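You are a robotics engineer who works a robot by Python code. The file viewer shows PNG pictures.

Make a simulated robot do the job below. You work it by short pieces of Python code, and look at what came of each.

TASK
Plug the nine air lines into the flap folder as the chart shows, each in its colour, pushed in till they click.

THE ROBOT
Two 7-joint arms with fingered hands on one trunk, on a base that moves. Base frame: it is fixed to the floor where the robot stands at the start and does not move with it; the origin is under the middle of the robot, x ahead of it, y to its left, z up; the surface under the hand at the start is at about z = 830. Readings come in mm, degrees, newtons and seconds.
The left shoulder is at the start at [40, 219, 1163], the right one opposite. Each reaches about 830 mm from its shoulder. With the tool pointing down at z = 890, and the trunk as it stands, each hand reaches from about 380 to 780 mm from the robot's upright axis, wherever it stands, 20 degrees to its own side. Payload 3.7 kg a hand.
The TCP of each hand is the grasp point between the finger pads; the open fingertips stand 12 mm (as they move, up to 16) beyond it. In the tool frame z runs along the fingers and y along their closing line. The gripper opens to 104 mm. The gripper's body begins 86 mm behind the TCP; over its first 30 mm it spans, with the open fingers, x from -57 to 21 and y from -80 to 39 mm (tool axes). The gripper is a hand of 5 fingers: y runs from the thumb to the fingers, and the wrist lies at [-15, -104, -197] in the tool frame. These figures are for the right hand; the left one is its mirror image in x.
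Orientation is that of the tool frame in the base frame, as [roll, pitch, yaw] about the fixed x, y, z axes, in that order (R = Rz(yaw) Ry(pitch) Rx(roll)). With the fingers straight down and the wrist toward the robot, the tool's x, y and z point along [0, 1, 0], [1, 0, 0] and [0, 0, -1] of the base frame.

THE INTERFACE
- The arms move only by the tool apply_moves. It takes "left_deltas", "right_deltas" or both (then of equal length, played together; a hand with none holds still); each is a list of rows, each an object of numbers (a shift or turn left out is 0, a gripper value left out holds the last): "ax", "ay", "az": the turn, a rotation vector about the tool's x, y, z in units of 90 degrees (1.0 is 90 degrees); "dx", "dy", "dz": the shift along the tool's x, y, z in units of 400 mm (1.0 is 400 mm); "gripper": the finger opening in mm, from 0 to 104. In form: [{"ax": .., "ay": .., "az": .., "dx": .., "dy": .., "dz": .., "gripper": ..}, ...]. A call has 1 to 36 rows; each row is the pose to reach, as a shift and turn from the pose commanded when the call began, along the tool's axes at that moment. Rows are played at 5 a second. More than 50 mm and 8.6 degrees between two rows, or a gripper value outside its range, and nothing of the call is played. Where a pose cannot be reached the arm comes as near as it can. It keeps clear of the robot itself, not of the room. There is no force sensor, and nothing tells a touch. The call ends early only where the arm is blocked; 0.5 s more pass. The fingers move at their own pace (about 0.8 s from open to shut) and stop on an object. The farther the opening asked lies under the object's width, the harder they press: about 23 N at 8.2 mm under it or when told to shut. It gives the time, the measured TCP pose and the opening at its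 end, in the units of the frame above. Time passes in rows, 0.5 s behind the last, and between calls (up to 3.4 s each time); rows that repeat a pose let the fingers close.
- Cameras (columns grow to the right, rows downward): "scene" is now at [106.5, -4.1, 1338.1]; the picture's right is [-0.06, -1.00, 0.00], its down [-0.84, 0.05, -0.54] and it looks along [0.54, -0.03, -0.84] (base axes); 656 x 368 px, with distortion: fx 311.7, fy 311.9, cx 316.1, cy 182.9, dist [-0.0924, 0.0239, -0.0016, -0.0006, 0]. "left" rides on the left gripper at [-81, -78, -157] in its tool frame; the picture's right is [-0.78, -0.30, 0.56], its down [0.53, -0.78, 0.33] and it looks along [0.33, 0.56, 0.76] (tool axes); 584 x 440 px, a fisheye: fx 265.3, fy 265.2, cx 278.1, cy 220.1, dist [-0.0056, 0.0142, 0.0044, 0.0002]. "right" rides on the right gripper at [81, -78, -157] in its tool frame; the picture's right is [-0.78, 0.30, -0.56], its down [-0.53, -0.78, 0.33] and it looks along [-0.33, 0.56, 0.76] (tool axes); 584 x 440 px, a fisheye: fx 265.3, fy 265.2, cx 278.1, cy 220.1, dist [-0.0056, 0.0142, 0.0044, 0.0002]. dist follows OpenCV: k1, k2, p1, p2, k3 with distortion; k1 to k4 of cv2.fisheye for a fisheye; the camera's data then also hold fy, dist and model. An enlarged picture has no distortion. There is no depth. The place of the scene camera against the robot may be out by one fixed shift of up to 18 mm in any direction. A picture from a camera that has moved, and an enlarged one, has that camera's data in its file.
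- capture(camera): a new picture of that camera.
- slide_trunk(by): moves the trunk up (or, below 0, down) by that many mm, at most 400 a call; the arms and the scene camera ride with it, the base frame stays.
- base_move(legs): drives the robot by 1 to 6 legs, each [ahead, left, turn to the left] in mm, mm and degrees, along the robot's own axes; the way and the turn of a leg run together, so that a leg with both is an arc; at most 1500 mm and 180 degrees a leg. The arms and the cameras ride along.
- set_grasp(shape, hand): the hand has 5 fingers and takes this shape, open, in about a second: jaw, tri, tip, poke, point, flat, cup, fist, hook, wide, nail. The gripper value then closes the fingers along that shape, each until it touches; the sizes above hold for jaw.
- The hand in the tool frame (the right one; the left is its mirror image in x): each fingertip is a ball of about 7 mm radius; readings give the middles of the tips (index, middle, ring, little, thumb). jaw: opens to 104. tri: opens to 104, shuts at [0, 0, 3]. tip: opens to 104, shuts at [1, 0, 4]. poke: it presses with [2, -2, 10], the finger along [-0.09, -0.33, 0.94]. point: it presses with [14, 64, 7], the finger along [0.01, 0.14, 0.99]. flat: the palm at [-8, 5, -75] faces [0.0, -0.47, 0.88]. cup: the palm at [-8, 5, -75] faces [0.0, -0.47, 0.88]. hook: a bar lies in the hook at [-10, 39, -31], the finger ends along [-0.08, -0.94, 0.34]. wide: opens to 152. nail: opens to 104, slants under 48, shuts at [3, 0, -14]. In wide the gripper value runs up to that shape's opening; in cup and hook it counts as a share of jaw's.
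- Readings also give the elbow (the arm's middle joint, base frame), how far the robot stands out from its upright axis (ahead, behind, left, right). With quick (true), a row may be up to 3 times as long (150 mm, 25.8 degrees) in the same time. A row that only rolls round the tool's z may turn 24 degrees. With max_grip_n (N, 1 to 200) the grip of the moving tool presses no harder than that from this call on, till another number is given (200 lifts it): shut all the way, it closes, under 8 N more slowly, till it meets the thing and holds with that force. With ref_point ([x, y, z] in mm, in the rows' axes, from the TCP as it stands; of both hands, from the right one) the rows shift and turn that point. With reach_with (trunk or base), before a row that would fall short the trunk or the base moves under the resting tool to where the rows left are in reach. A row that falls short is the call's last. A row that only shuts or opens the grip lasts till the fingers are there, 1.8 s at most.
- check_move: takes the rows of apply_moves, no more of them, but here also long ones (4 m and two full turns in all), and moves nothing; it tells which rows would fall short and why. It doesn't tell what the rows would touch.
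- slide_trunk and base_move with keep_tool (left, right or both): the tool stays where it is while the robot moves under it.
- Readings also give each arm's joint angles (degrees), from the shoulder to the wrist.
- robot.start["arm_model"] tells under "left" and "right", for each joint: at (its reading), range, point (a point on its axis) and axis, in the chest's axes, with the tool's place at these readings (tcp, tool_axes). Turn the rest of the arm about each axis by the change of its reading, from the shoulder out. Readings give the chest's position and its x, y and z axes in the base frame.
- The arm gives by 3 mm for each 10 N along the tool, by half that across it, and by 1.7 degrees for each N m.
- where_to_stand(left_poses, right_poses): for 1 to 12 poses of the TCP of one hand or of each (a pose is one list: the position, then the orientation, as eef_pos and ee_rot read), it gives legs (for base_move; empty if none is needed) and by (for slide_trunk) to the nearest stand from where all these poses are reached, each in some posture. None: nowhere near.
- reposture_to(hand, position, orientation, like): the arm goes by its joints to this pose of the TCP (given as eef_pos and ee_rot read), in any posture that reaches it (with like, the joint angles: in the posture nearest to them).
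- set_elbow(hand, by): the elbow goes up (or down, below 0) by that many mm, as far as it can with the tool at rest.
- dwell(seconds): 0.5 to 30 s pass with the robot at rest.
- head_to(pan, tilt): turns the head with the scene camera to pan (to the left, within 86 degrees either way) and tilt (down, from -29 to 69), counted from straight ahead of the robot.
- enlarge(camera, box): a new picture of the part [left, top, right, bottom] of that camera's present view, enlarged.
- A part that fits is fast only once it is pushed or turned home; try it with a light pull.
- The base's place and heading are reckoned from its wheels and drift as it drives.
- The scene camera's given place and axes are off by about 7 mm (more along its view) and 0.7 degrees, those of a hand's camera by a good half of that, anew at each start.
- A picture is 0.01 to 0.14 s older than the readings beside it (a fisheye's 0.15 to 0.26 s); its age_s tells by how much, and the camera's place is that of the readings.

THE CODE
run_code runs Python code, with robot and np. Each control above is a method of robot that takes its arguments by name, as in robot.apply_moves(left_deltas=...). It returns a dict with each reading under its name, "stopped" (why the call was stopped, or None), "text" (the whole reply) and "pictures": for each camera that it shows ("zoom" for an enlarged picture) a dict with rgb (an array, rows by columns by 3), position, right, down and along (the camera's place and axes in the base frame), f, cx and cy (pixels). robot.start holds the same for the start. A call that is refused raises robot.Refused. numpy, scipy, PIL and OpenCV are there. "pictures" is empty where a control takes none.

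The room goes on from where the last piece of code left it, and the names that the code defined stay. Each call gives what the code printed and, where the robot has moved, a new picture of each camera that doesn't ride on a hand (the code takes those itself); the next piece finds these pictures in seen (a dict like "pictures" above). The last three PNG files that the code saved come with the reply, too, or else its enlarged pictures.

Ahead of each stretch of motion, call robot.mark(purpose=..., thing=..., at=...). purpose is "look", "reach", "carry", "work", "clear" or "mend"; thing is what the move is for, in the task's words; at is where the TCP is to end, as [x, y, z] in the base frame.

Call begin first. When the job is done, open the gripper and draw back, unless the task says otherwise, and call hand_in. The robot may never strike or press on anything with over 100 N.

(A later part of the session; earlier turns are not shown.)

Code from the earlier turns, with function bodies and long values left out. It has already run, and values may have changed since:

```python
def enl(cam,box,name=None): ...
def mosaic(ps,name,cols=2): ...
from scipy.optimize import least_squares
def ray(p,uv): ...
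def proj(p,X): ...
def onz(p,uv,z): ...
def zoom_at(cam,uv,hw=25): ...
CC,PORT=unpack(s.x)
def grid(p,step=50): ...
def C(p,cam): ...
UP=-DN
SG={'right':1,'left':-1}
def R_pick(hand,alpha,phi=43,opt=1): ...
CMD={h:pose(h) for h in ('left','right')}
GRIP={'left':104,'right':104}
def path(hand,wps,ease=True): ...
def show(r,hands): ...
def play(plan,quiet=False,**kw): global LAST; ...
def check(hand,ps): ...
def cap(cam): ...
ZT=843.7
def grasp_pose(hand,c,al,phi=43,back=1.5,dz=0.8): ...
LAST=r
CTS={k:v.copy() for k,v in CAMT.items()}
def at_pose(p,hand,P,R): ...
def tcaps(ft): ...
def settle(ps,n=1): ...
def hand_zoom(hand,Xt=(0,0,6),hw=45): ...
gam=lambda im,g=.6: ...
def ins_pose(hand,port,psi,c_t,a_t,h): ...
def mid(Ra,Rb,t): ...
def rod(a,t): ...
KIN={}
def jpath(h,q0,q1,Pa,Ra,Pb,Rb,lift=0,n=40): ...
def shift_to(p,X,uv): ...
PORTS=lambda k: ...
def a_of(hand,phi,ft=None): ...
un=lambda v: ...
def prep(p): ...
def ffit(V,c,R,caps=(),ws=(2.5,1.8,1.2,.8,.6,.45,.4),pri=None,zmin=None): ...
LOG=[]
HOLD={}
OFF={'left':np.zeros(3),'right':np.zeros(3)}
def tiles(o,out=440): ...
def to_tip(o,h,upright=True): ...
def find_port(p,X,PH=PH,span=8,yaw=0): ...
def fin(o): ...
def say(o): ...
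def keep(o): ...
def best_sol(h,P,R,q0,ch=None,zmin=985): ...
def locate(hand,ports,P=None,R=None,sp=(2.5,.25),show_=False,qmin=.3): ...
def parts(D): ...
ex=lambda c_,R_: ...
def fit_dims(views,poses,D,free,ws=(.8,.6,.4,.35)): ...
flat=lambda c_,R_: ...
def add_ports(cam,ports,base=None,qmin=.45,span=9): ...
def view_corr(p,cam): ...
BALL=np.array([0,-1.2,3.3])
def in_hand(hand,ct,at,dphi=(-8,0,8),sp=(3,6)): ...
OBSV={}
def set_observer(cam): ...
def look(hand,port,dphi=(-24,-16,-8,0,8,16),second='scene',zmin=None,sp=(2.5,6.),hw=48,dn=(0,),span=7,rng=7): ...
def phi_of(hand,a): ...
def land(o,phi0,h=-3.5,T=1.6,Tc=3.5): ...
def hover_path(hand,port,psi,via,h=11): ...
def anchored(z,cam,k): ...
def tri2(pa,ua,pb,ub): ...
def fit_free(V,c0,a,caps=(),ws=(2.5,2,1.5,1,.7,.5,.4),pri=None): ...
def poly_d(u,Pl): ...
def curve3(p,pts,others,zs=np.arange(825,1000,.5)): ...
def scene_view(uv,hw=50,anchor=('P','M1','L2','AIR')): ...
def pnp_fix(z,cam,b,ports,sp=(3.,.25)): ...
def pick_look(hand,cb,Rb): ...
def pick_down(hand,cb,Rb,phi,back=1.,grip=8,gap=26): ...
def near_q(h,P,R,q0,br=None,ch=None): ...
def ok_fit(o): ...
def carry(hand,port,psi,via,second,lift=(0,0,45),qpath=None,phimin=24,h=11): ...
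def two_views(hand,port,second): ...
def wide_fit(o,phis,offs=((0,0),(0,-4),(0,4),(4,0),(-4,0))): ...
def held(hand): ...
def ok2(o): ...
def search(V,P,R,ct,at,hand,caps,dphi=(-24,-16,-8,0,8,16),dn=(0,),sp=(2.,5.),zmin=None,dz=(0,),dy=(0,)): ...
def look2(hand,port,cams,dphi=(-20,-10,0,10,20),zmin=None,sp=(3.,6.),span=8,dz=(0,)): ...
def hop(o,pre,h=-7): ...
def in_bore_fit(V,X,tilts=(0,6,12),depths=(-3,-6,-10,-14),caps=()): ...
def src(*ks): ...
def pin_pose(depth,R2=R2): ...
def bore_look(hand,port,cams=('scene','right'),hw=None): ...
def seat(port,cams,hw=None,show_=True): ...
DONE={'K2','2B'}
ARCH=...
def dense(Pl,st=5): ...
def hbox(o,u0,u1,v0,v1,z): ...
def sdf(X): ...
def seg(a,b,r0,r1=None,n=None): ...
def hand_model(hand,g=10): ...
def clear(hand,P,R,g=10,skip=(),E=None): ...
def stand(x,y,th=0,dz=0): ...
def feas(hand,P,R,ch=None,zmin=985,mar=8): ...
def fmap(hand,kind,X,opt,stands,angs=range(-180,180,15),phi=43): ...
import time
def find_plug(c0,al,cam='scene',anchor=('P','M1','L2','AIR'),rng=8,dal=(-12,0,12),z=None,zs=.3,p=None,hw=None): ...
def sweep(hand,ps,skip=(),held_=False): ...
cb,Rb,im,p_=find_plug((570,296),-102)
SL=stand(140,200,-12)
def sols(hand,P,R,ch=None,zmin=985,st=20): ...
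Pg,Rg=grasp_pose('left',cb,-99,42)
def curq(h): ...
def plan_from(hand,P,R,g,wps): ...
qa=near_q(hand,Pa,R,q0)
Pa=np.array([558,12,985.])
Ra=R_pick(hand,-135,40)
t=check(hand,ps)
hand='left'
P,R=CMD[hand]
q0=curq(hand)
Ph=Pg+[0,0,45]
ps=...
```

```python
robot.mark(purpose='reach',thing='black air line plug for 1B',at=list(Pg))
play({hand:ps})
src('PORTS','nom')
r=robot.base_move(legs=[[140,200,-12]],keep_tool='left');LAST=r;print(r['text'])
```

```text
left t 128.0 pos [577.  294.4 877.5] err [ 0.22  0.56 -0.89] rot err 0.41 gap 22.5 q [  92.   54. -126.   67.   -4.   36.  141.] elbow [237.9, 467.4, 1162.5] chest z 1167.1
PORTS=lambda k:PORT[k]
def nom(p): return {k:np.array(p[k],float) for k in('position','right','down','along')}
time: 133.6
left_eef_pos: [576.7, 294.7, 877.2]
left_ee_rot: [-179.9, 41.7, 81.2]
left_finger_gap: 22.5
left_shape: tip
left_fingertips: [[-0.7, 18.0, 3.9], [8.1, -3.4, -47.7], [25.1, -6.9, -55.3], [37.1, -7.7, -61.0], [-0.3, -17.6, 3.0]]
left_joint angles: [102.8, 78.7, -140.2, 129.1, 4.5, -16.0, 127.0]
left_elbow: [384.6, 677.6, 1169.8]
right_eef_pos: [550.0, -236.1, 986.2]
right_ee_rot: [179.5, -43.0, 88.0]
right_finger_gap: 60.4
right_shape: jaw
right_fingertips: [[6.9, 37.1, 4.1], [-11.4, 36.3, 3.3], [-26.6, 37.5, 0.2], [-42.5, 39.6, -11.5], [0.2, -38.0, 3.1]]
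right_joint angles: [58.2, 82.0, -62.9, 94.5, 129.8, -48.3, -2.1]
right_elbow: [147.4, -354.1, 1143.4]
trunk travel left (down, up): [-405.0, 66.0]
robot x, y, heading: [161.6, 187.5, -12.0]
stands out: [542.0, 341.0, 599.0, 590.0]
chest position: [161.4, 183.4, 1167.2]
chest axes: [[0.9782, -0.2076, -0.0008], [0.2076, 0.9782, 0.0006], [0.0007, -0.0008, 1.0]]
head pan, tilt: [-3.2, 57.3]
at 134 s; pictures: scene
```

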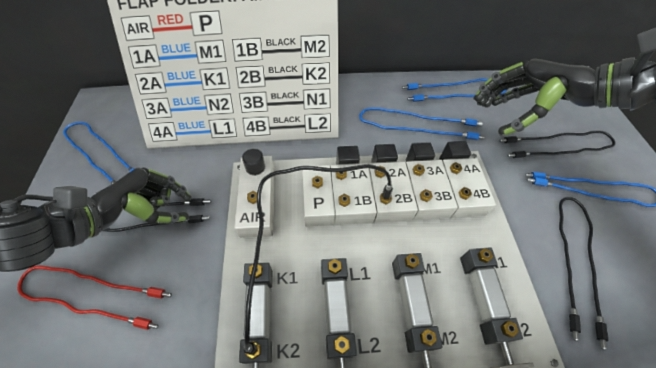

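```python
PORT0={k:v.copy() for k,v in PORT.items()};BASE=np.array([-2.8,-1.3,0.])
def rode(hands):
    """call after a base move: the commanded poses of these hands rode along"""
    global BASE
    B=np.array(LAST['robot x, y, heading']);Q=rod(UP,np.radians(B[2]-BASE[2]))
    for h in hands:
        P,R=CMD[h];CMD[h]=(Q@(P-np.r_[BASE[:2],0])+np.r_[B[:2],0],Q@R);OFF[h]=Q@OFF[h]
    BASE=B;show(LAST,['left','right'])
def drift(cams=('scene',),apply=True,span=14,ports=None):
    ob=[]
    for cam in cams:
        b=cap(cam);OBSV[cam]=b;q=C(b,cam);W,H=b['rgb'].shape[1::-1]
        for k in ports or PORT:
            u=proj(q,PORT[k])
            if not(25<u[0]<W-25 and 15<u[1]<H-15): continue
            zz=zoom_at(cam,u,50 if cam=='scene' else 42);p=prep(C(zz,cam));uv,s=find_port(p,PORT[k],span=span)
            if s>.5: ob.append((k,cam,p['position'],ray(p,uv)))
    c0=np.mean(list(PORT.values()),0)
    def T(x,X): return rod(UP,np.radians(x[3]))@(X-c0)+c0+x[:3]
    f=lambda x:np.r_[np.concatenate([np.cross(T(x,PORT[k])-o_,d)/.4 for k,_,o_,d in ob]),x[2]/.5]
    x=least_squares(f,np.zeros(4),loss='soft_l1',f_scale=1.5).x;res=np.linalg.norm(f(x)[:-1].reshape(-1,3),axis=1)*.4
    print('drift',x.round(2),{k+c_[0]:round(r_,1) for (k,c_,_,_),r_ in zip(ob,res)})
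    if apply:
        x[2]=0
        for k in PORT: PORT[k]=T(x,PORT[k])
        for k in ARCH: ARCH[k]=np.array([T(x,v) for v in ARCH[k]])
    return lambda X:T(x,np.array(X,float))
rode(['right'])
drift(('right',),apply=False);Tw=drift(('scene',))
cb,Rb,im,p_=find_plug(Tw(cb),-99,anchor=('P','1B','L1','AIR'),rng=4)
c_,R_,cost,im2=pick_look('left',cb,Rb)
mosaic([im,im2],'a.png')
```

```text
left t 133.6 pos [576.7 294.7 877.2] err [-0.08  0.86 -1.19] rot err 0.34 gap 22.5 q [ 103.   79. -140.  129.    4.  -16.  127.] elbow [384.6, 677.6, 1169.8] chest z 1167.2
right t 133.6 pos [ 550.  -236.1  986.2] err [-5.73 -3.78  1.2 ] rot err 0.50 gap 60.4 q [ 58.  82. -63.  94. 130. -48.  -2.] elbow [147.4, -354.1, 1143.4] chest z 1167.2
drift [ 0.93 -0.86  1.31 -0.03] {'AIRr': np.float64(0.4), 'Pr': np.float64(0.3), '1Ar': np.float64(0.2), '1Br': np.float64(0.1), '2Ar': np.float64(0.1), '3Ar': np.float64(0.1), '3Br': np.float64(0.2), '4Br': np.float64(0.2), 'K1r': np.float64(0.2), 'L1r': np.float64(0.0), 'M1r': np.float64(0.2)}
drift [-2.   -0.58 -0.02 -0.04] {'AIRs': np.float64(0.1), 'Ps': np.float64(0.0), '1As': np.float64(0.1), '1Bs': np.float64(0.1), '2As': np.float64(0.1), '3As': np.float64(0.1), '3Bs': np.float64(0.1), '4As': np.float64(0.1), '4Bs': np.float64(0.0), 'K1s': np.float64(0.2), 'L1s': np.float64(0.1), 'L2s': np.float64(0.2), 'M1s': np.float64(0.2), 'M2s': np.float64(0.2), 'N1s': np.float64(0.0), 'N2s': np.float64(0.1)}
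scene tied to ['P', '1B', 'L1', 'AIR'] [-0.29  0.04  0.1   0.01 -0.02 -0.03]
plug [573.3 289.6 830.1] az -98.8 pitch 0.1 [(78, 118)]
plug seen [573.58 291.45 830.12] [  2.27   0.08 -98.46] [(26, 41)] moved [ 0.26  1.81 -0.01]
at 134 s; pictures: a.png
```

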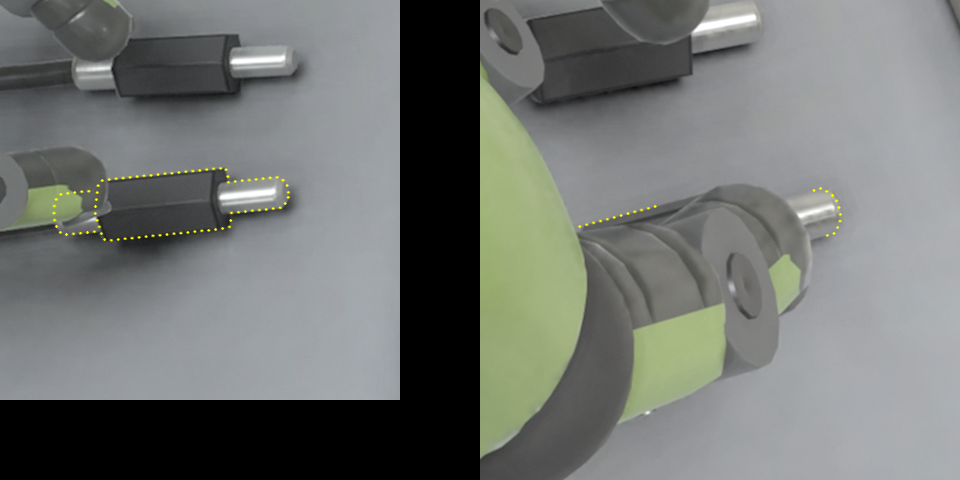

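```python
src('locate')
hand='left';print(locate('left',['AIR','P','1B','1A','K1','L1','M1','3A'])[:1])
Pg,Rg=grasp_pose(hand,cb,-98.6,42,back=1.0,dz=0.2);HOLD[hand]=(BALL+Rg.T@Rb[:,0]*1.0,a_of(hand,42))
def vis(hand,ps,every=1):
    ct,at=HOLD[hand];q=curq(hand)
    for P,R,g in ps[::every]:
        a=-(R@at);W=P+R@KIN[hand]['wt'];print(P.round(),'rear az %.0f el %.0f'%(np.degrees(np.arctan2(a[1],a[0])),np.degrees(np.arcsin(a[2]))),'wrist',W.round(),'cam',(P+R@CTS[hand]).round())
Pl=Pg+[0,0,45];ql=near_q(hand,Pl,Rg,curq(hand))
for psi in(-120,-110):
    Ph,Rh=ins_pose(hand,'1B',psi,*HOLD[hand],12);Pv=Ph+[12,22,14]
    qh=near_q(hand,Pv,Rh,np.array([90,5,-112,60,-20,85,10.]));print(ql.round(),qh.round())
    wps=jpath(hand,ql,qh,Pl,Rg,Pv,Rh,lift=30)
    ps=plan_from(hand,Pl,Rg,0,wps+[(Ph,Rh,0,10)]);print(len(ps),check(hand,[(Pl,Rg,0)]+ps));sweep(hand,ps,held_=True);vis(hand,ps,2)
```

```text
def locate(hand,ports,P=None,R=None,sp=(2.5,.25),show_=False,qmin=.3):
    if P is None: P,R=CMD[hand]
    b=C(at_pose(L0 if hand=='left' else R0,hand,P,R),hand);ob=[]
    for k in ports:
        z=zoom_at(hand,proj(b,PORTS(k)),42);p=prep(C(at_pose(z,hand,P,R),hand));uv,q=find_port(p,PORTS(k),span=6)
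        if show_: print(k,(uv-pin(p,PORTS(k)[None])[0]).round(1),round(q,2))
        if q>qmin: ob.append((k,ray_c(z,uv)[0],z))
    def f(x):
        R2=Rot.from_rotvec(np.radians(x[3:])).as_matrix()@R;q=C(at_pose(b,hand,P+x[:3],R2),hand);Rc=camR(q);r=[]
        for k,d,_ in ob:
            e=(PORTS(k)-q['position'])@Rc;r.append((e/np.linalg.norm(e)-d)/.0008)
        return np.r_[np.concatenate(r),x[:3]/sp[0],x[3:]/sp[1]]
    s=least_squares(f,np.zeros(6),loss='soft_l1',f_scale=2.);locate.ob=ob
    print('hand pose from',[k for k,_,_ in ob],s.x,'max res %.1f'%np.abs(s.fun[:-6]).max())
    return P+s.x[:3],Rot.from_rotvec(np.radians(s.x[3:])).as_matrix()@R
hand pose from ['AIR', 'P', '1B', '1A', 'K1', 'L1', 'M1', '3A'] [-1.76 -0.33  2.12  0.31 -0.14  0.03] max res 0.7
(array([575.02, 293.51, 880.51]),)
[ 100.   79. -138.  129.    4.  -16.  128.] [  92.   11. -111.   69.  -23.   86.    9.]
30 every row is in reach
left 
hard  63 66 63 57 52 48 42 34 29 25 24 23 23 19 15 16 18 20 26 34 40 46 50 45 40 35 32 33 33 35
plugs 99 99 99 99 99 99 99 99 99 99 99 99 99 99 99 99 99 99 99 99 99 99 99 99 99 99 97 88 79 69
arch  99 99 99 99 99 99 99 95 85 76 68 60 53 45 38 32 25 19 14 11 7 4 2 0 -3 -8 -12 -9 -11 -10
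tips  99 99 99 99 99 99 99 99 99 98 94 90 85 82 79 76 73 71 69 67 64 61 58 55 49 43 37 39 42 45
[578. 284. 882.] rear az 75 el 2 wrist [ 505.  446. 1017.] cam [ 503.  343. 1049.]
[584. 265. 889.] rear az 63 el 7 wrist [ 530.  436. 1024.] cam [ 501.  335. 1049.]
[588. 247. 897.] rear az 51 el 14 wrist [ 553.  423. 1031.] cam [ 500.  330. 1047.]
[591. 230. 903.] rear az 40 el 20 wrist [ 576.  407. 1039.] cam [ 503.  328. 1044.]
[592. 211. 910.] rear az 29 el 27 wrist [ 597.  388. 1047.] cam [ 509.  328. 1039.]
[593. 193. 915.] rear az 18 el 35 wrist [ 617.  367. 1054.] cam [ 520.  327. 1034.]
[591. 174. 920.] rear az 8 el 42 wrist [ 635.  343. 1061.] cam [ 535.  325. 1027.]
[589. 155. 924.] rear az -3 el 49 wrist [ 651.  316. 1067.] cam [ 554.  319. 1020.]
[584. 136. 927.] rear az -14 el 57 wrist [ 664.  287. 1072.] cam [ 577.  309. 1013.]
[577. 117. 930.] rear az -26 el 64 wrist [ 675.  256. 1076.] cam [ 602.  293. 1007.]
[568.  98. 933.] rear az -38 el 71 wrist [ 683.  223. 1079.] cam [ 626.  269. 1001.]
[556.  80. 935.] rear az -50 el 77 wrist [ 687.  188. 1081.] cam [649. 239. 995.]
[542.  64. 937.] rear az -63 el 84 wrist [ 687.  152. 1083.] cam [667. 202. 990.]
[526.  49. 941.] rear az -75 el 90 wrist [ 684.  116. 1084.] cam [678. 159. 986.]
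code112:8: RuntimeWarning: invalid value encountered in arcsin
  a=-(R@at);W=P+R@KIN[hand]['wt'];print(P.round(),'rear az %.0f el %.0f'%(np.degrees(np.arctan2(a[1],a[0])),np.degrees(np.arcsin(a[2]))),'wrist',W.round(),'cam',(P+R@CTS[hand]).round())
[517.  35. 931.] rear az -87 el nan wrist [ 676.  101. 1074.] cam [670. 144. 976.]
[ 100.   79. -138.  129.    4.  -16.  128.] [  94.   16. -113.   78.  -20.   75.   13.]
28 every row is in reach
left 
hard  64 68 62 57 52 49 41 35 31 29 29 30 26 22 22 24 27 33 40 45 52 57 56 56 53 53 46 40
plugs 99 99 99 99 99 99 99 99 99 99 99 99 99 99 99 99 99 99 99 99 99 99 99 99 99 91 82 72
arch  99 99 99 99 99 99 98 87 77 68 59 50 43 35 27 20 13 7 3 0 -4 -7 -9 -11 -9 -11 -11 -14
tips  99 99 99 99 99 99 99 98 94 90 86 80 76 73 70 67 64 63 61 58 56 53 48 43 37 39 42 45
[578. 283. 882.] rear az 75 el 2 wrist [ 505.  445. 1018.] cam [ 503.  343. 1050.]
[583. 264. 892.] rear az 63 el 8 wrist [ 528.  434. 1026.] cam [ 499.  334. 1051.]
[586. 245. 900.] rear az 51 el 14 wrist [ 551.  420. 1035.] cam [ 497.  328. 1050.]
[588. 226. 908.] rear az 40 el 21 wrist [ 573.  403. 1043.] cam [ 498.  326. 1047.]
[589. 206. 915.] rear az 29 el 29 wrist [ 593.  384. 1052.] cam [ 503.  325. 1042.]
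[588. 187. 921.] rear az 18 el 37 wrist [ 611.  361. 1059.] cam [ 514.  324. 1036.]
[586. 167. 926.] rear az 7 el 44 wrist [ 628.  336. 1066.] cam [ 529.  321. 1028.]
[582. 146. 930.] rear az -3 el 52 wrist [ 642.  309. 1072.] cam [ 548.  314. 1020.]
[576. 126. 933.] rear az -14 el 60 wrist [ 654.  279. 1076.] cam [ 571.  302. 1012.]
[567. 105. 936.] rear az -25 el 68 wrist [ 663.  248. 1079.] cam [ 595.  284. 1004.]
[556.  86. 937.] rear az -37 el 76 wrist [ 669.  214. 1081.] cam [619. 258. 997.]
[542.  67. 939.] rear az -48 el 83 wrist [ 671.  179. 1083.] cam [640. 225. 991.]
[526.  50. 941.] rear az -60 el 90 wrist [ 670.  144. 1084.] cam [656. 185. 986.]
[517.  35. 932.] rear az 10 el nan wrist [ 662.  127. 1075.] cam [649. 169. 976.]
at 134 s; pictures: scene, 580_zoom.png, 581_zoom.png, 582_zoom.png
```

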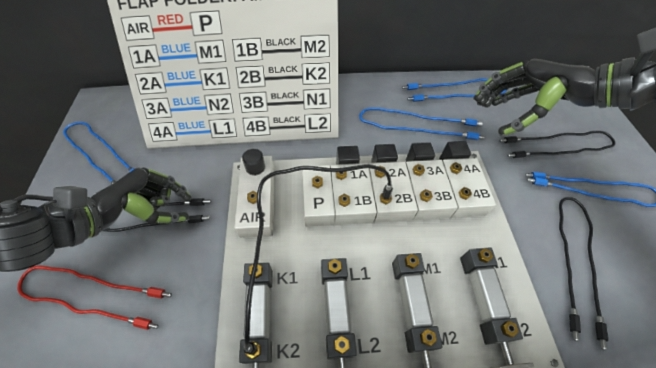

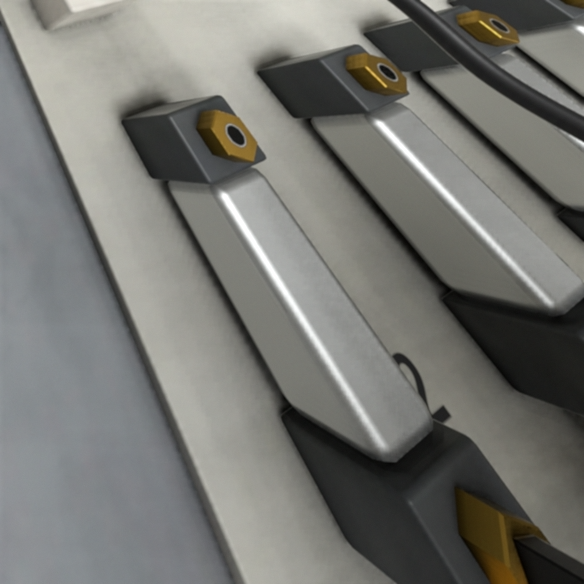

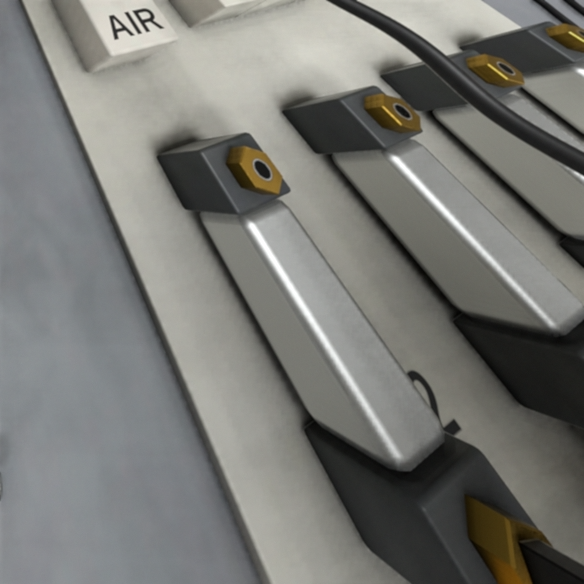

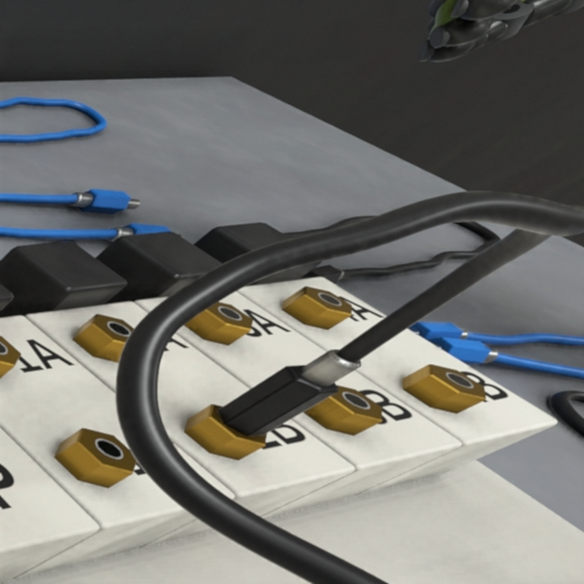

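```python
def views(hand,port,cams,c0,span=8):
    P,R=CMD[hand];P=P+OFF[hand];ft=np.array(LAST[hand+'_fingertips']);X=PORTS(port);raw=[];V=[];qs=[];sh=np.zeros(3)
    for cam in cams:
        raw.append(hand_zoom(hand,R.T@(X*.5+c0*.5-P),48) if cam==hand else zoom_at(cam,proj(C(OBSV[cam],cam),X*.4+c0*.6),50 if cam=='scene' else 36))
    for cam,z in zip(cams,raw):
        p=prep(C(at_pose(z,hand,P,R) if cam==hand else z,cam));key=(cam,port)
        if cam!=hand and key in ANCH: p=dict(p);p['position']=p['position']+ANCH[key];q=1.
        else:
            uv,q=find_port(p,X,span=span)
            if q>.25:
                p2=shift_to(p,X,uv)
                if cam==hand: sh=p2['position']-p['position']
                p=p2
        qs.append(q);V.append(p)
    P=P+sh;return dict(V=V,P=P,R=R,X=X,caps=[(P+R@a,P+R@b,r_) for a,b,r_ in tcaps(ft)],sh=sh,ft=ft,t=LAST['time'],hand=hand,port=port,q=qs,k=0,s2=0,zmin=None)
ANCH={}
def aim(hand,port,cams,prev=None,dphi=(-20,-10,0,10,20),zmin=None,dz=(0,)):
    t0=time.time();P,R=CMD[hand];ct,at=HOLD[hand];o=views(hand,port,cams,P+OFF[hand]+R@ct);t1=time.time();V=[v for v,q in zip(o['V'],o['q']) if q>.25] or o['V'];o['zmin']=zmin
    if prev is None: c,Rr,s_,cost=search(V,o['P'],R,ct,at,hand,o['caps'],dphi=dphi,sp=(3.,6.),zmin=zmin,dz=dz)
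    else:
        c0=o['P']+R@ct;R0_=R@prev['R'].T@prev['Rr'];pri=lambda c_,R_:(c_-c0)/[2,2,2+max(dz)]
        c,Rr,s_,cost=max([ffit(V,c0+[0,0,z_],rod(R[:,1],np.radians(d))@R0_,o['caps'],ws=(2,1.3,.8,.5,.4),pri=pri,zmin=zmin) for d in(-5,0,5) for z_ in dz],key=lambda x:x[2])
    o.update(c=c,Rr=Rr,cost=cost,c1=c,R1=Rr);fin(o);LOG.append(o)
    print('t %.1f tip'%o['t'],o['tip'].round(1),'tilt %.1f phi %.1f'%(np.degrees(np.arccos(-Rr[2,0])),o['phi']),'ct',o['ct'].round(1),'ay %.2f'%o['at'][1],cost,'q',np.round(o['q'],2),'sh',o['sh'].round(1),'tips',o['ft'][[0,4]].ravel(),'(%.1f+%.1f s)'%(t1-t0,time.time()-t1))
    return o
def good(o): return held(o['hand']) and sum(q>.25 for q in o['q'])>=2 and sum(a for a,b in o['cost'])>.45*sum(b for a,b in o['cost']) and np.linalg.norm(o['tip'][:2])<22
def crept(o,d):
    hand=o['hand'];m=o['ft'][[0,4]].mean(0);Q=rod(np.array([0,1.,0]),np.radians(-SG[hand]*d));o2=dict(o);o2['at']=Q@o['at'];o2['ct']=m+Q@(o['ct']-m);return o2
def set_in(hand,port,cams,phir=(26,62),h=-7.5):
    """from the hover: aim, come close, aim again, set the tip in"""
    o=aim(hand,port,cams);out=[o]
    if not good(o) or not phir[0]<o['phi']<phir[1]: print('NOT LANDED');return out
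    keep(o);Pa,Ra=to_tip(o,3.5);play({hand:settle(path(hand,[(Pa,Ra,0,8)]))},quiet=True)
    o2=aim(hand,port,cams,prev=o);out.append(o2)
    if not good(o2) or np.linalg.norm(o2['tip'][:2])>7: print('NOT LANDED');return out
    keep(o2);d=np.clip((o2['phi']-o['phi'])/(o2['t']-o['t']),-3,3)*1.2;o3=crept(o2,d if abs(d)>1 else 0)
    Pa,Ra=to_tip(o3,min(o2['tip'][2],3.),upright=False);Pb=to_tip(o3,h,upright=False)[0];e=np.linalg.norm((Pa-CMD[hand][0])[:2])
    ps=[(Pa,Ra,0)]*(2 if e>1.5 else 1)+[(Pa+(Pb-Pa)*t,Ra,0) for t in(.3,.65,1)]
    play({hand:ps});o4=aim(hand,port,cams,prev=o2,zmin=PORTS(port)[2],dz=(0,3.5,7));out.append(o4);return out
def grab(hand,Pg,Rg,gap):
    ps=path(hand,[(Pg+[0,0,9],Rg,gap,18),(Pg,Rg,gap,4.5)]);ps+=[ps[-1],(Pg,Rg,0),(Pg,Rg,0)]
    play({hand:ps},max_grip_n=200);ft=np.array(LAST[hand+'_fingertips']);print('tips',ft[[0,4]].ravel())
    return ft[0][1]-ft[4][1]>16.3 and abs(ft[0][0]-ft[4][0])<4.5
def anchor(cam,port):
    OBSV[cam]=cap(cam);z=zoom_at(cam,proj(C(OBSV[cam],cam),PORTS(port)),50 if cam=='scene' else 36);p=prep(C(z,cam));uv,q=find_port(p,PORTS(port),span=9);print(cam,port,round(q,2),(shift_to(p,PORTS(port),uv)['position']-p['position']).round(1))
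hand='left';cb=np.array([573.4,290.6,ZT]);Pg,Rg=grasp_pose(hand,cb,-98.6,42,back=1.0,dz=0.2);Pg=Pg-OFF[hand]
HOLD[hand]=(BALL+a_of(hand,42)*1.0,a_of(hand,42))
Pl=Pg+[0,0,42];ql=near_q(hand,Pl,Rg,curq(hand));Ph,Rh=ins_pose(hand,'1B',-116,*HOLD[hand],12);Ph=Ph-OFF[hand];Pv=Ph+[9,16,12]
qh=near_q(hand,Pv,Rh,np.array([92,12,-112,70,-22,82,10.]))
cps=settle(plan_from(hand,Pg,Rg,0,[(Pg+[0,0,12],Rg,0,12),(Pl,Rg,0,30)]+jpath(hand,ql,qh,Pl,Rg,Pv,Rh,lift=40)+[(Ph,Rh,0,9)]))
t=check(hand,cps);print(len(cps),t);sweep(hand,cps,held_=True)
for cam in('scene','right'): anchor(cam,'1B')
if 'every row' in t:
    robot.mark(purpose='reach',thing='black air line plug for 1B',at=list(Pg))
    if grab(hand,Pg,Rg,22):
        robot.mark(purpose='carry',thing='black air line plug to port 1B',at=list(Ph));play({hand:cps})
        out=set_in(hand,'1B',('left','scene','right'));mosaic(sum([tiles(o,400) for o in out],[]),'a.png',3)
    else: mosaic([in_hand(hand,*HOLD[hand])[2]],'a.png',1)
else: mosaic([im],'a.png',1)
```

```text
32 every row is in reach
left 
hard  25 53 60 64 62 56 51 48 41 34 30 28 27 29 26 22 22 23 25 29 36 42 47 54 54 50 45 41 40 41 41 41
plugs 99 99 99 99 99 99 99 99 99 99 99 99 99 99 99 99 99 99 99 99 99 99 99 99 99 99 99 96 86 78 70 70
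arch  99 99 99 99 99 99 99 99 99 91 81 72 63 55 48 40 33 26 20 14 10 6 2 0 -2 -3 -7 -11 -8 -13 -9 -9
tips  99 99 99 99 99 99 99 99 99 99 95 91 87 83 78 75 72 69 67 65 65 63 61 59 56 51 46 41 40 43 46 46
scene 1B 0.92 [-0.  0. -0.]
right 1B 0.6 [-3.  -0.3 -0.9]
left t 136.0 pos [575.4 293.7 831.4] err [-0.57  0.91 -0.19] rot err 0.43 gap 8.2 q [  77.   76. -121.  124.  -12.  -17.  139.] elbow [392.6, 666.4, 1136.7] chest z 1165.4
tips [ -1.5  10.    3.6  -0.9 -12.4   2.7]
left t 143.4 pos [514.7  26.2 923.1] err [ 0.61 -0.12 -2.37] rot err 0.66 gap 6.6 q [  88.   11. -106.   72.  -28.   81.   16.] elbow [565.0, 366.6, 1147.0] chest z 1167.2
t 143.4 tip [ 2.3  7.2 12.1] tilt 14.4 phi 27.7 ct [-0.5 -1.6  3.8] ay 0.03 [(137, 196), (12, 48), (18, 82)] q [0.64 0.54 0.61] sh [-0.4  1.1 -1. ] tips [ -1.5  10.    3.6  -0.2 -11.9   2.5] (5.3+0.4 s)
t 145.0 tip [-1.5 -1.1  2.7] tilt 1.4 phi 29.0 ct [-0.4 -1.2  4.8] ay 0.04 [(129, 173), (15, 45), (19, 94)] q [0.52 0.34 0.56] sh [-0.6  1.  -1.5] tips [ -1.5  10.    3.6  -1.2 -12.1   1.6] (6.9+0.1 s)
left t 147.0 pos [517.   29.3 906.4] err [ 1.22  2.19 -0.38] rot err 0.46 gap 6.8 q [  79.   15. -101.   69.  -27.   81.    2.] elbow [557.6, 389.1, 1107.3] chest z 1167.3
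t 147.0 tip [-0.4 -0.4 -5. ] tilt 1.1 phi 28.8 ct [ 0.3 -1.   4.9] ay 0.02 [(100, 139), (29, 50), (22, 74)] q [0.33 0.36 0.47] sh [-1.   1.1  0.5] tips [ -1.5  10.    3.6   0.1 -12.4   1.9] (5.3+0.3 s)
at 147 s; pictures: scene, a.png
```

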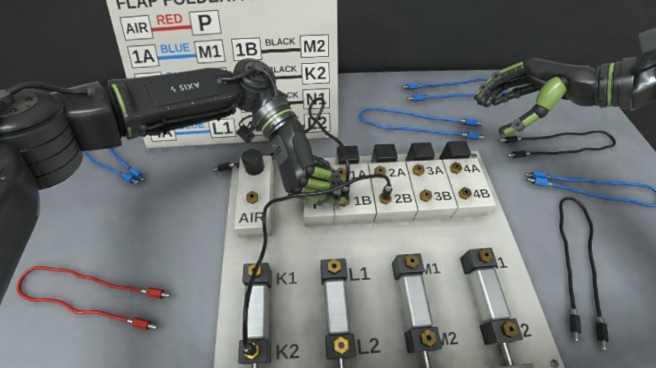

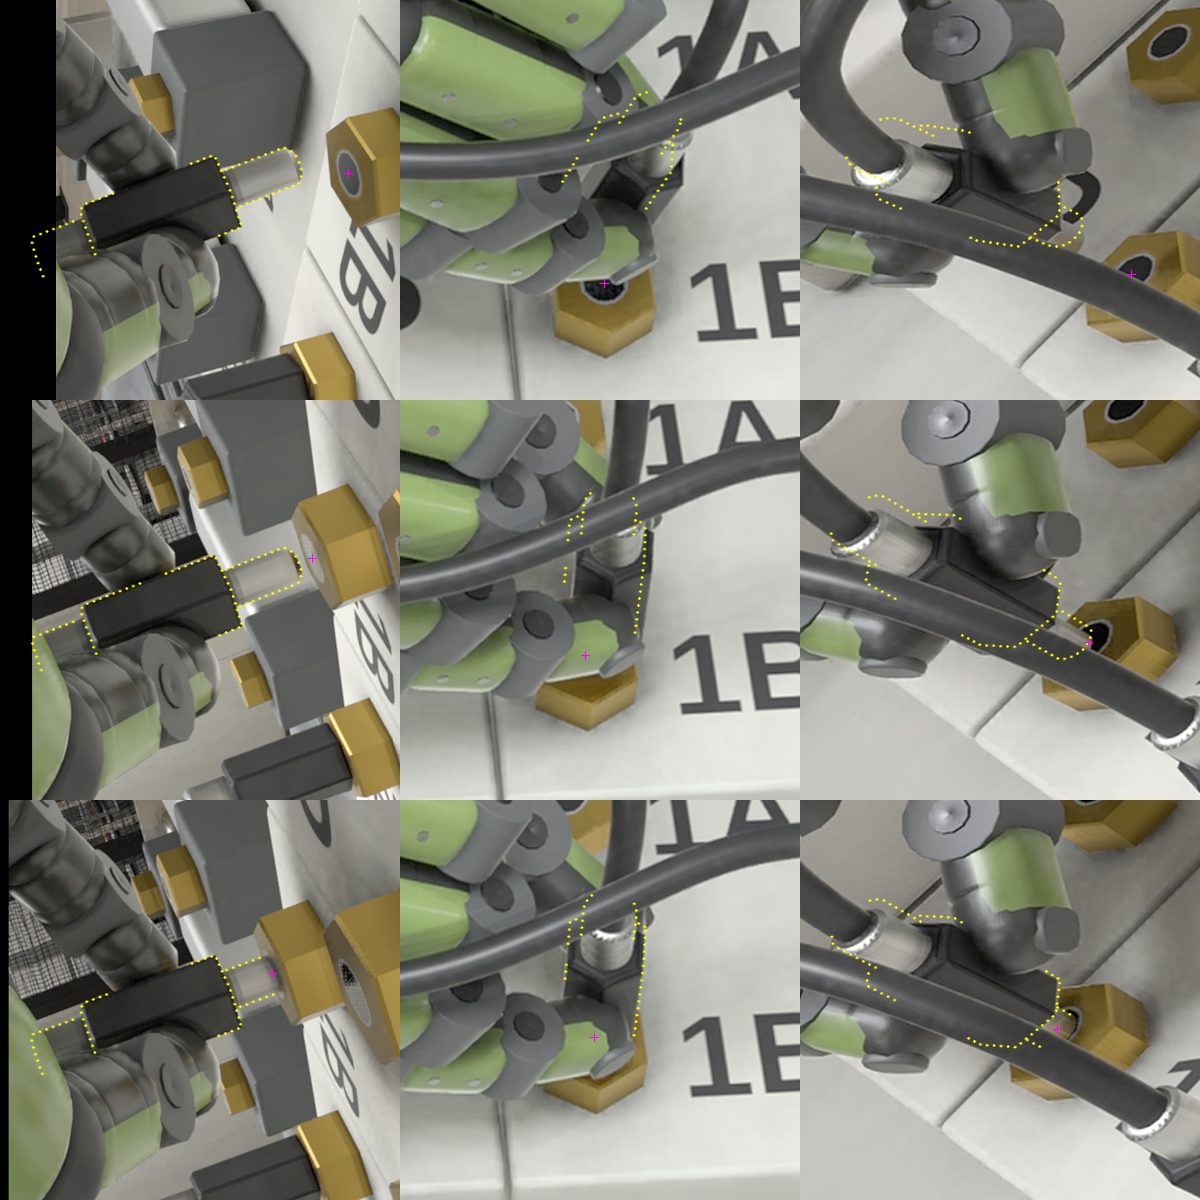

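```python
o=out[-1];P,R=CMD[hand];keep(o);print(clear(hand,P+OFF[hand],R),(P+R@CTS[hand]).round())
m_=o['ft'][[0,4]].mean(0)
def hinge(hand,P,R,m,d):
    """raise the hand's pitch by d degrees about the pinch"""
    R2=R@rod(np.array([0,1.,0]),np.radians(SG[hand]*d));return P+R@m-R2@m,R2
for d in(0,6,12):
    P2,R2=hinge(hand,P,R,m_,d);print(d,np.degrees(np.arcsin(-R2[2,2])).round(1),clear(hand,P2+OFF[hand]-[0,0,13],R2),(P2+R2@CTS[hand]).round())
a=enl('scene',[200,50,400,220]);b=enl('right',[40,60,260,280]);mosaic([gam(a['rgb'],.7),gam(b['rgb'],.7)],'a.png')
```

```text
(np.float64(2.263042449951172), np.float64(72.67723668035127), np.float64(-6.850154422856699), 40) [663. 152. 910.]
0 27.7 (np.float64(2.1171035766601562), np.float64(72.61516871737636), np.float64(1.3632881836584279), 0) [663. 152. 910.]
6 33.7 (np.float64(2.385526657104492), np.float64(71.48958573038739), np.float64(-3.708158734591027), 20) [662. 151. 929.]
12 39.7 (np.float64(11.745662689208984), np.float64(70.21185315439801), np.float64(-7.805029180161162), 40) [660. 149. 947.]
at 147 s; pictures: a.png
```

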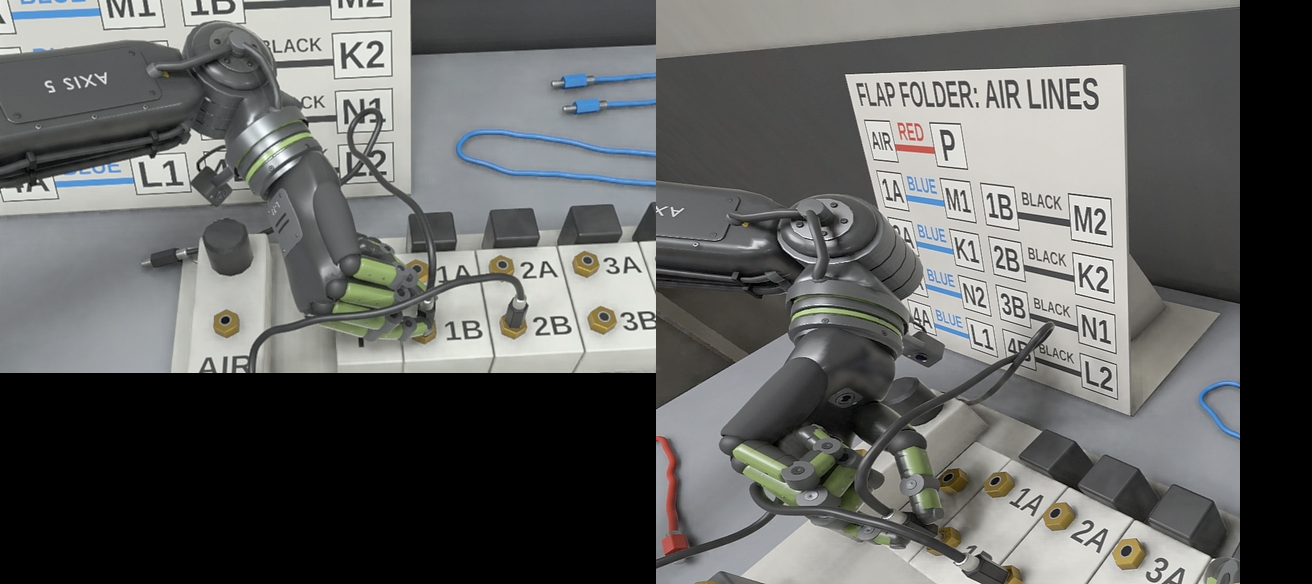

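```python
def depth_look(hand,port,cams):
    X=PORTS(port);o=views(hand,port,cams,X+[0,0,18],span=7);V=[v for v,q in zip(o['V'],o['q']) if q>.25] or o['V']
    c,Rr,s_,cost=in_bore_fit(V,X,tilts=(0,6),caps=o['caps']);o.update(c=c,Rr=Rr,cost=cost,c1=c,R1=Rr,zmin=X[2]);fin(o)
    T=[o['P']+o['R']@o['ft'][i] for i in(0,4)]
    print('depth %.1f'%o['tip'][2],'axis',Rr[:,0].round(2),cost,'q',np.round(o['q'],2),'tips',o['ft'][[0,4]].ravel(),'along',[round((t-c)@Rr[:,0],1) for t in T],'phi %.0f'%o['phi']);return o
P,R=CMD[hand];d0=o['tip'][2];Pc=P+[0.4,0.4,0];ps=[]
for dg,dep in((4,-7.5),(8,-10),(10,-12.5),(10,-18),(10,-24)):
    P2,R2=hinge(hand,Pc,R,m_,dg);ps.append((P2+[0,0,dep+7.5],R2,0))
robot.mark(purpose='work',thing='black air line plug into port 1B',at=list(ps[-1][0]+[0,0,8]))
print(check(hand,ps));play({hand:ps});o=depth_look(hand,'1B',('left','right'));mosaic(tiles(o,520),'a.png')
```

```text
every row is in reach
left 
left t 148.5 pos [517.   28.2 895.8] err [0.99 1.01 5.19] rot err 0.21 gap 7.0 q [  84.   12. -107.   70.  -28.   79.    8.] elbow [558.0, 370.7, 1128.6] chest z 1164.1
depth -12.8 axis [ 0.07 -0.01 -1.  ] [(59, 98), (34, 65)] q [0.26 0.41] tips [ -1.5  10.    3.6   2.7 -10.8   2.3] along [np.float64(3.4), np.float64(0.1)] phi 36
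at 148 s; pictures: scene, a.png
```

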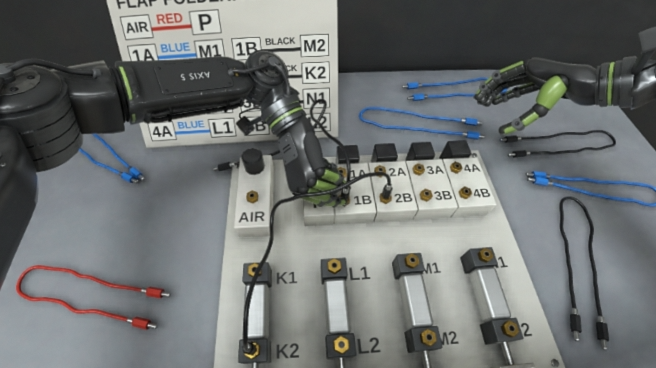

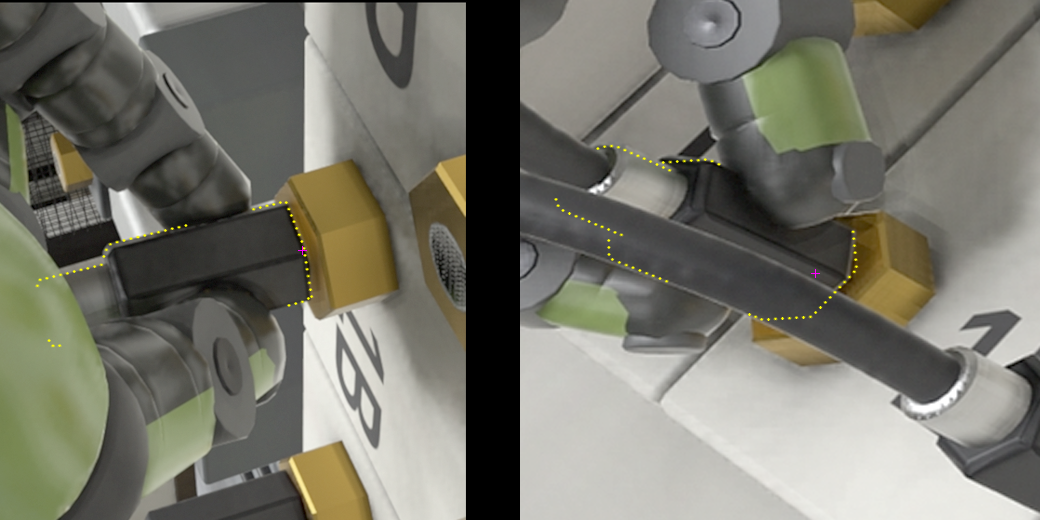

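```python
P,R=CMD[hand]
play({hand:[(P+[0,0,d],R,0) for d in(-2.5,4,10,14,14)]});o=depth_look(hand,'1B',('left','right'))
z=hand_zoom(hand,R.T@(PORT['1B']+[0,0,2]-CMD[hand][0]-OFF[hand]),36);mosaic(tiles(o,520)+[gam(z['rgb'],.6)],'a.png',3)
```

```text
left t 149.8 pos [516.7  28.9 898.9] err [ 0.69  1.71 -5.71] rot err 0.67 gap 6.8 q [  84.   13. -106.   72.  -29.   78.    9.] elbow [562.0, 373.5, 1129.5] chest z 1166.1
depth -13.5 axis [ 0.03  0.02 -1.  ] [(68, 83), (30, 73)] q [0.32 0.38] tips [ -1.5  10.    3.6   0.3 -12.2   1.7] along [np.float64(0.5), np.float64(-2.2)] phi 36
at 150 s; pictures: scene, a.png
```

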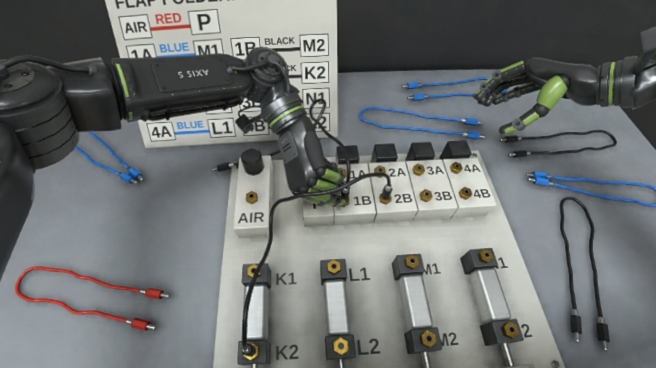

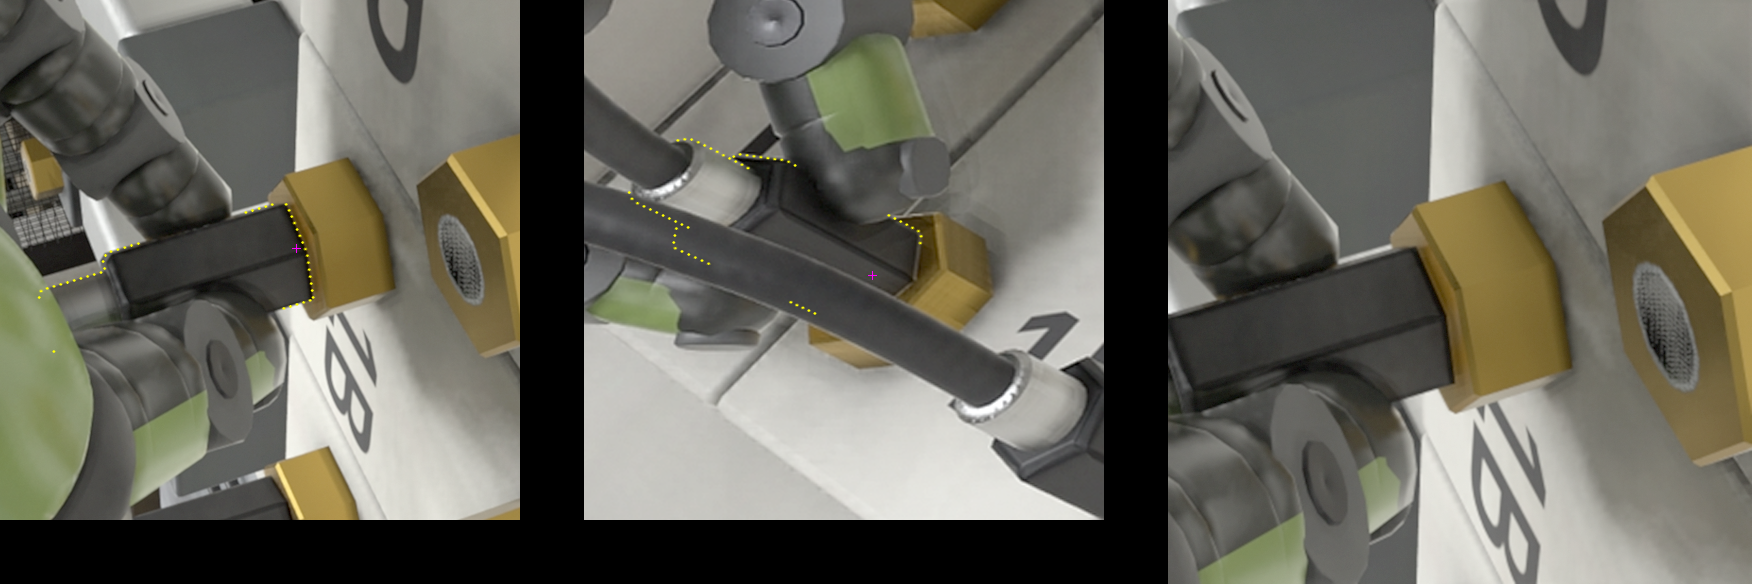

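```python
def release(hand,port,back=55,up=45,ease=-3.5,gap=24):
    P,R=CMD[hand];f=un(R[:,2]*[1,1,0]);P1=P+[0,0,ease]
    robot.mark(purpose='clear',thing=f'air line plug in port {port}',at=list(P1-f*back+[0,0,up]));DONE.add(port)
    return [(P1,R,gap),(P1,R,gap)]+plan_from(hand,P1,R,gap,[(P1-f*22+[0,0,12],R,gap,25),(P1-f*back+[0,0,up],R,gap)])
ps=release(hand,'1B',back=70,up=70,ease=-4.5);print(check(hand,ps));sweep(hand,ps);play({hand:ps})
a=enl('scene',[170,60,400,220]);b=enl('right',[40,60,260,280]);mosaic([grid(dict(rgb=gam(a['rgb'],.7))),grid(dict(rgb=gam(b['rgb'],.7))),gam(cap('left')['rgb'],.7)],'a.png')
```

```text
every row is in reach
left 
hard  12 12 26 37 40
plugs 16 16 30 57 93
arch  -8 -8 -8 -12 -9
tips  58 58 78 52 20
left t 151.3 pos [545.5  91.6 968.8] err [ 0.38  0.75 -1.31] rot err 0.58 gap 27.3 q [  91.   23. -104.   77.  -26.   86.   11.] elbow [561.2, 432.5, 1167.7] chest z 1164.6
at 151 s; pictures: scene, a.png
```

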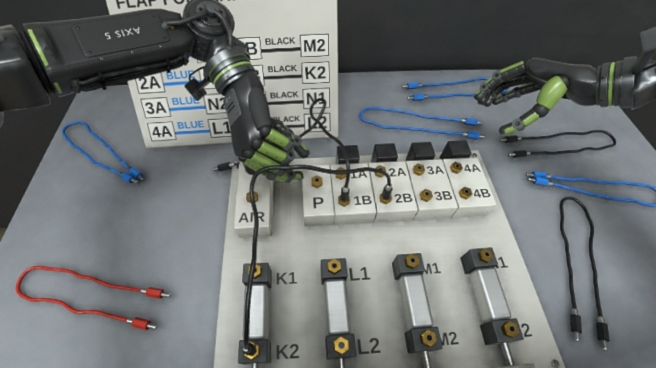

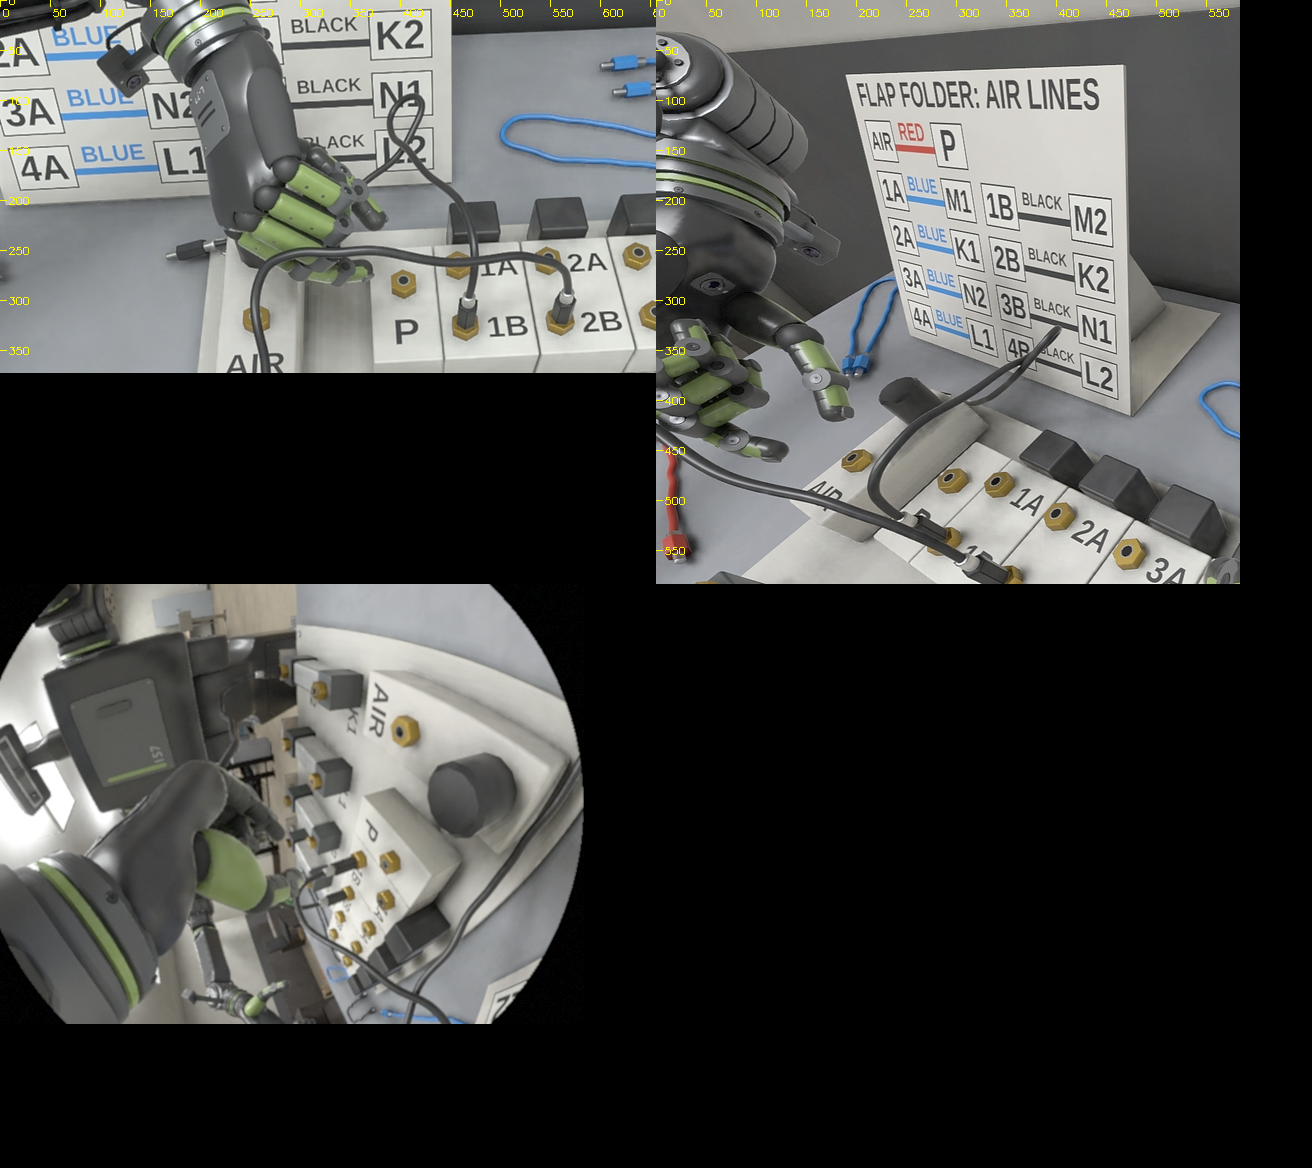

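```python
pa=prep(C(a,'scene'));c0=onz(pa,np.array([197,250.]),833);t_=onz(pa,np.array([170,257.]),833);print(c0,t_)
al=np.degrees(np.arctan2(*(t_-c0)[1::-1]))
cb,Rb,im,p_=find_plug(c0,al,anchor=('P','1A','L1','AIR'),rng=4,z=833,zs=4)
l=enl('left',[400,100,584,440]);pl=prep(C(l,'left'))
mosaic([im,grid(dict(rgb=gam(p_['rgb'],.7))),grid(dict(rgb=gam(l['rgb'],.7)))],'a.png',3)
```

```text
[673.12 217.74 833.  ] [671.82 241.5  833.  ]
scene tied to ['P', '1A', 'L1', 'AIR'] [-0.36  0.57 -0.07 -0.04 -0.03 -0.03]
plug [674.8 222.1 832.3] az 92.2 pitch 1.2 [(63, 100)]
at 151 s; pictures: a.png
```

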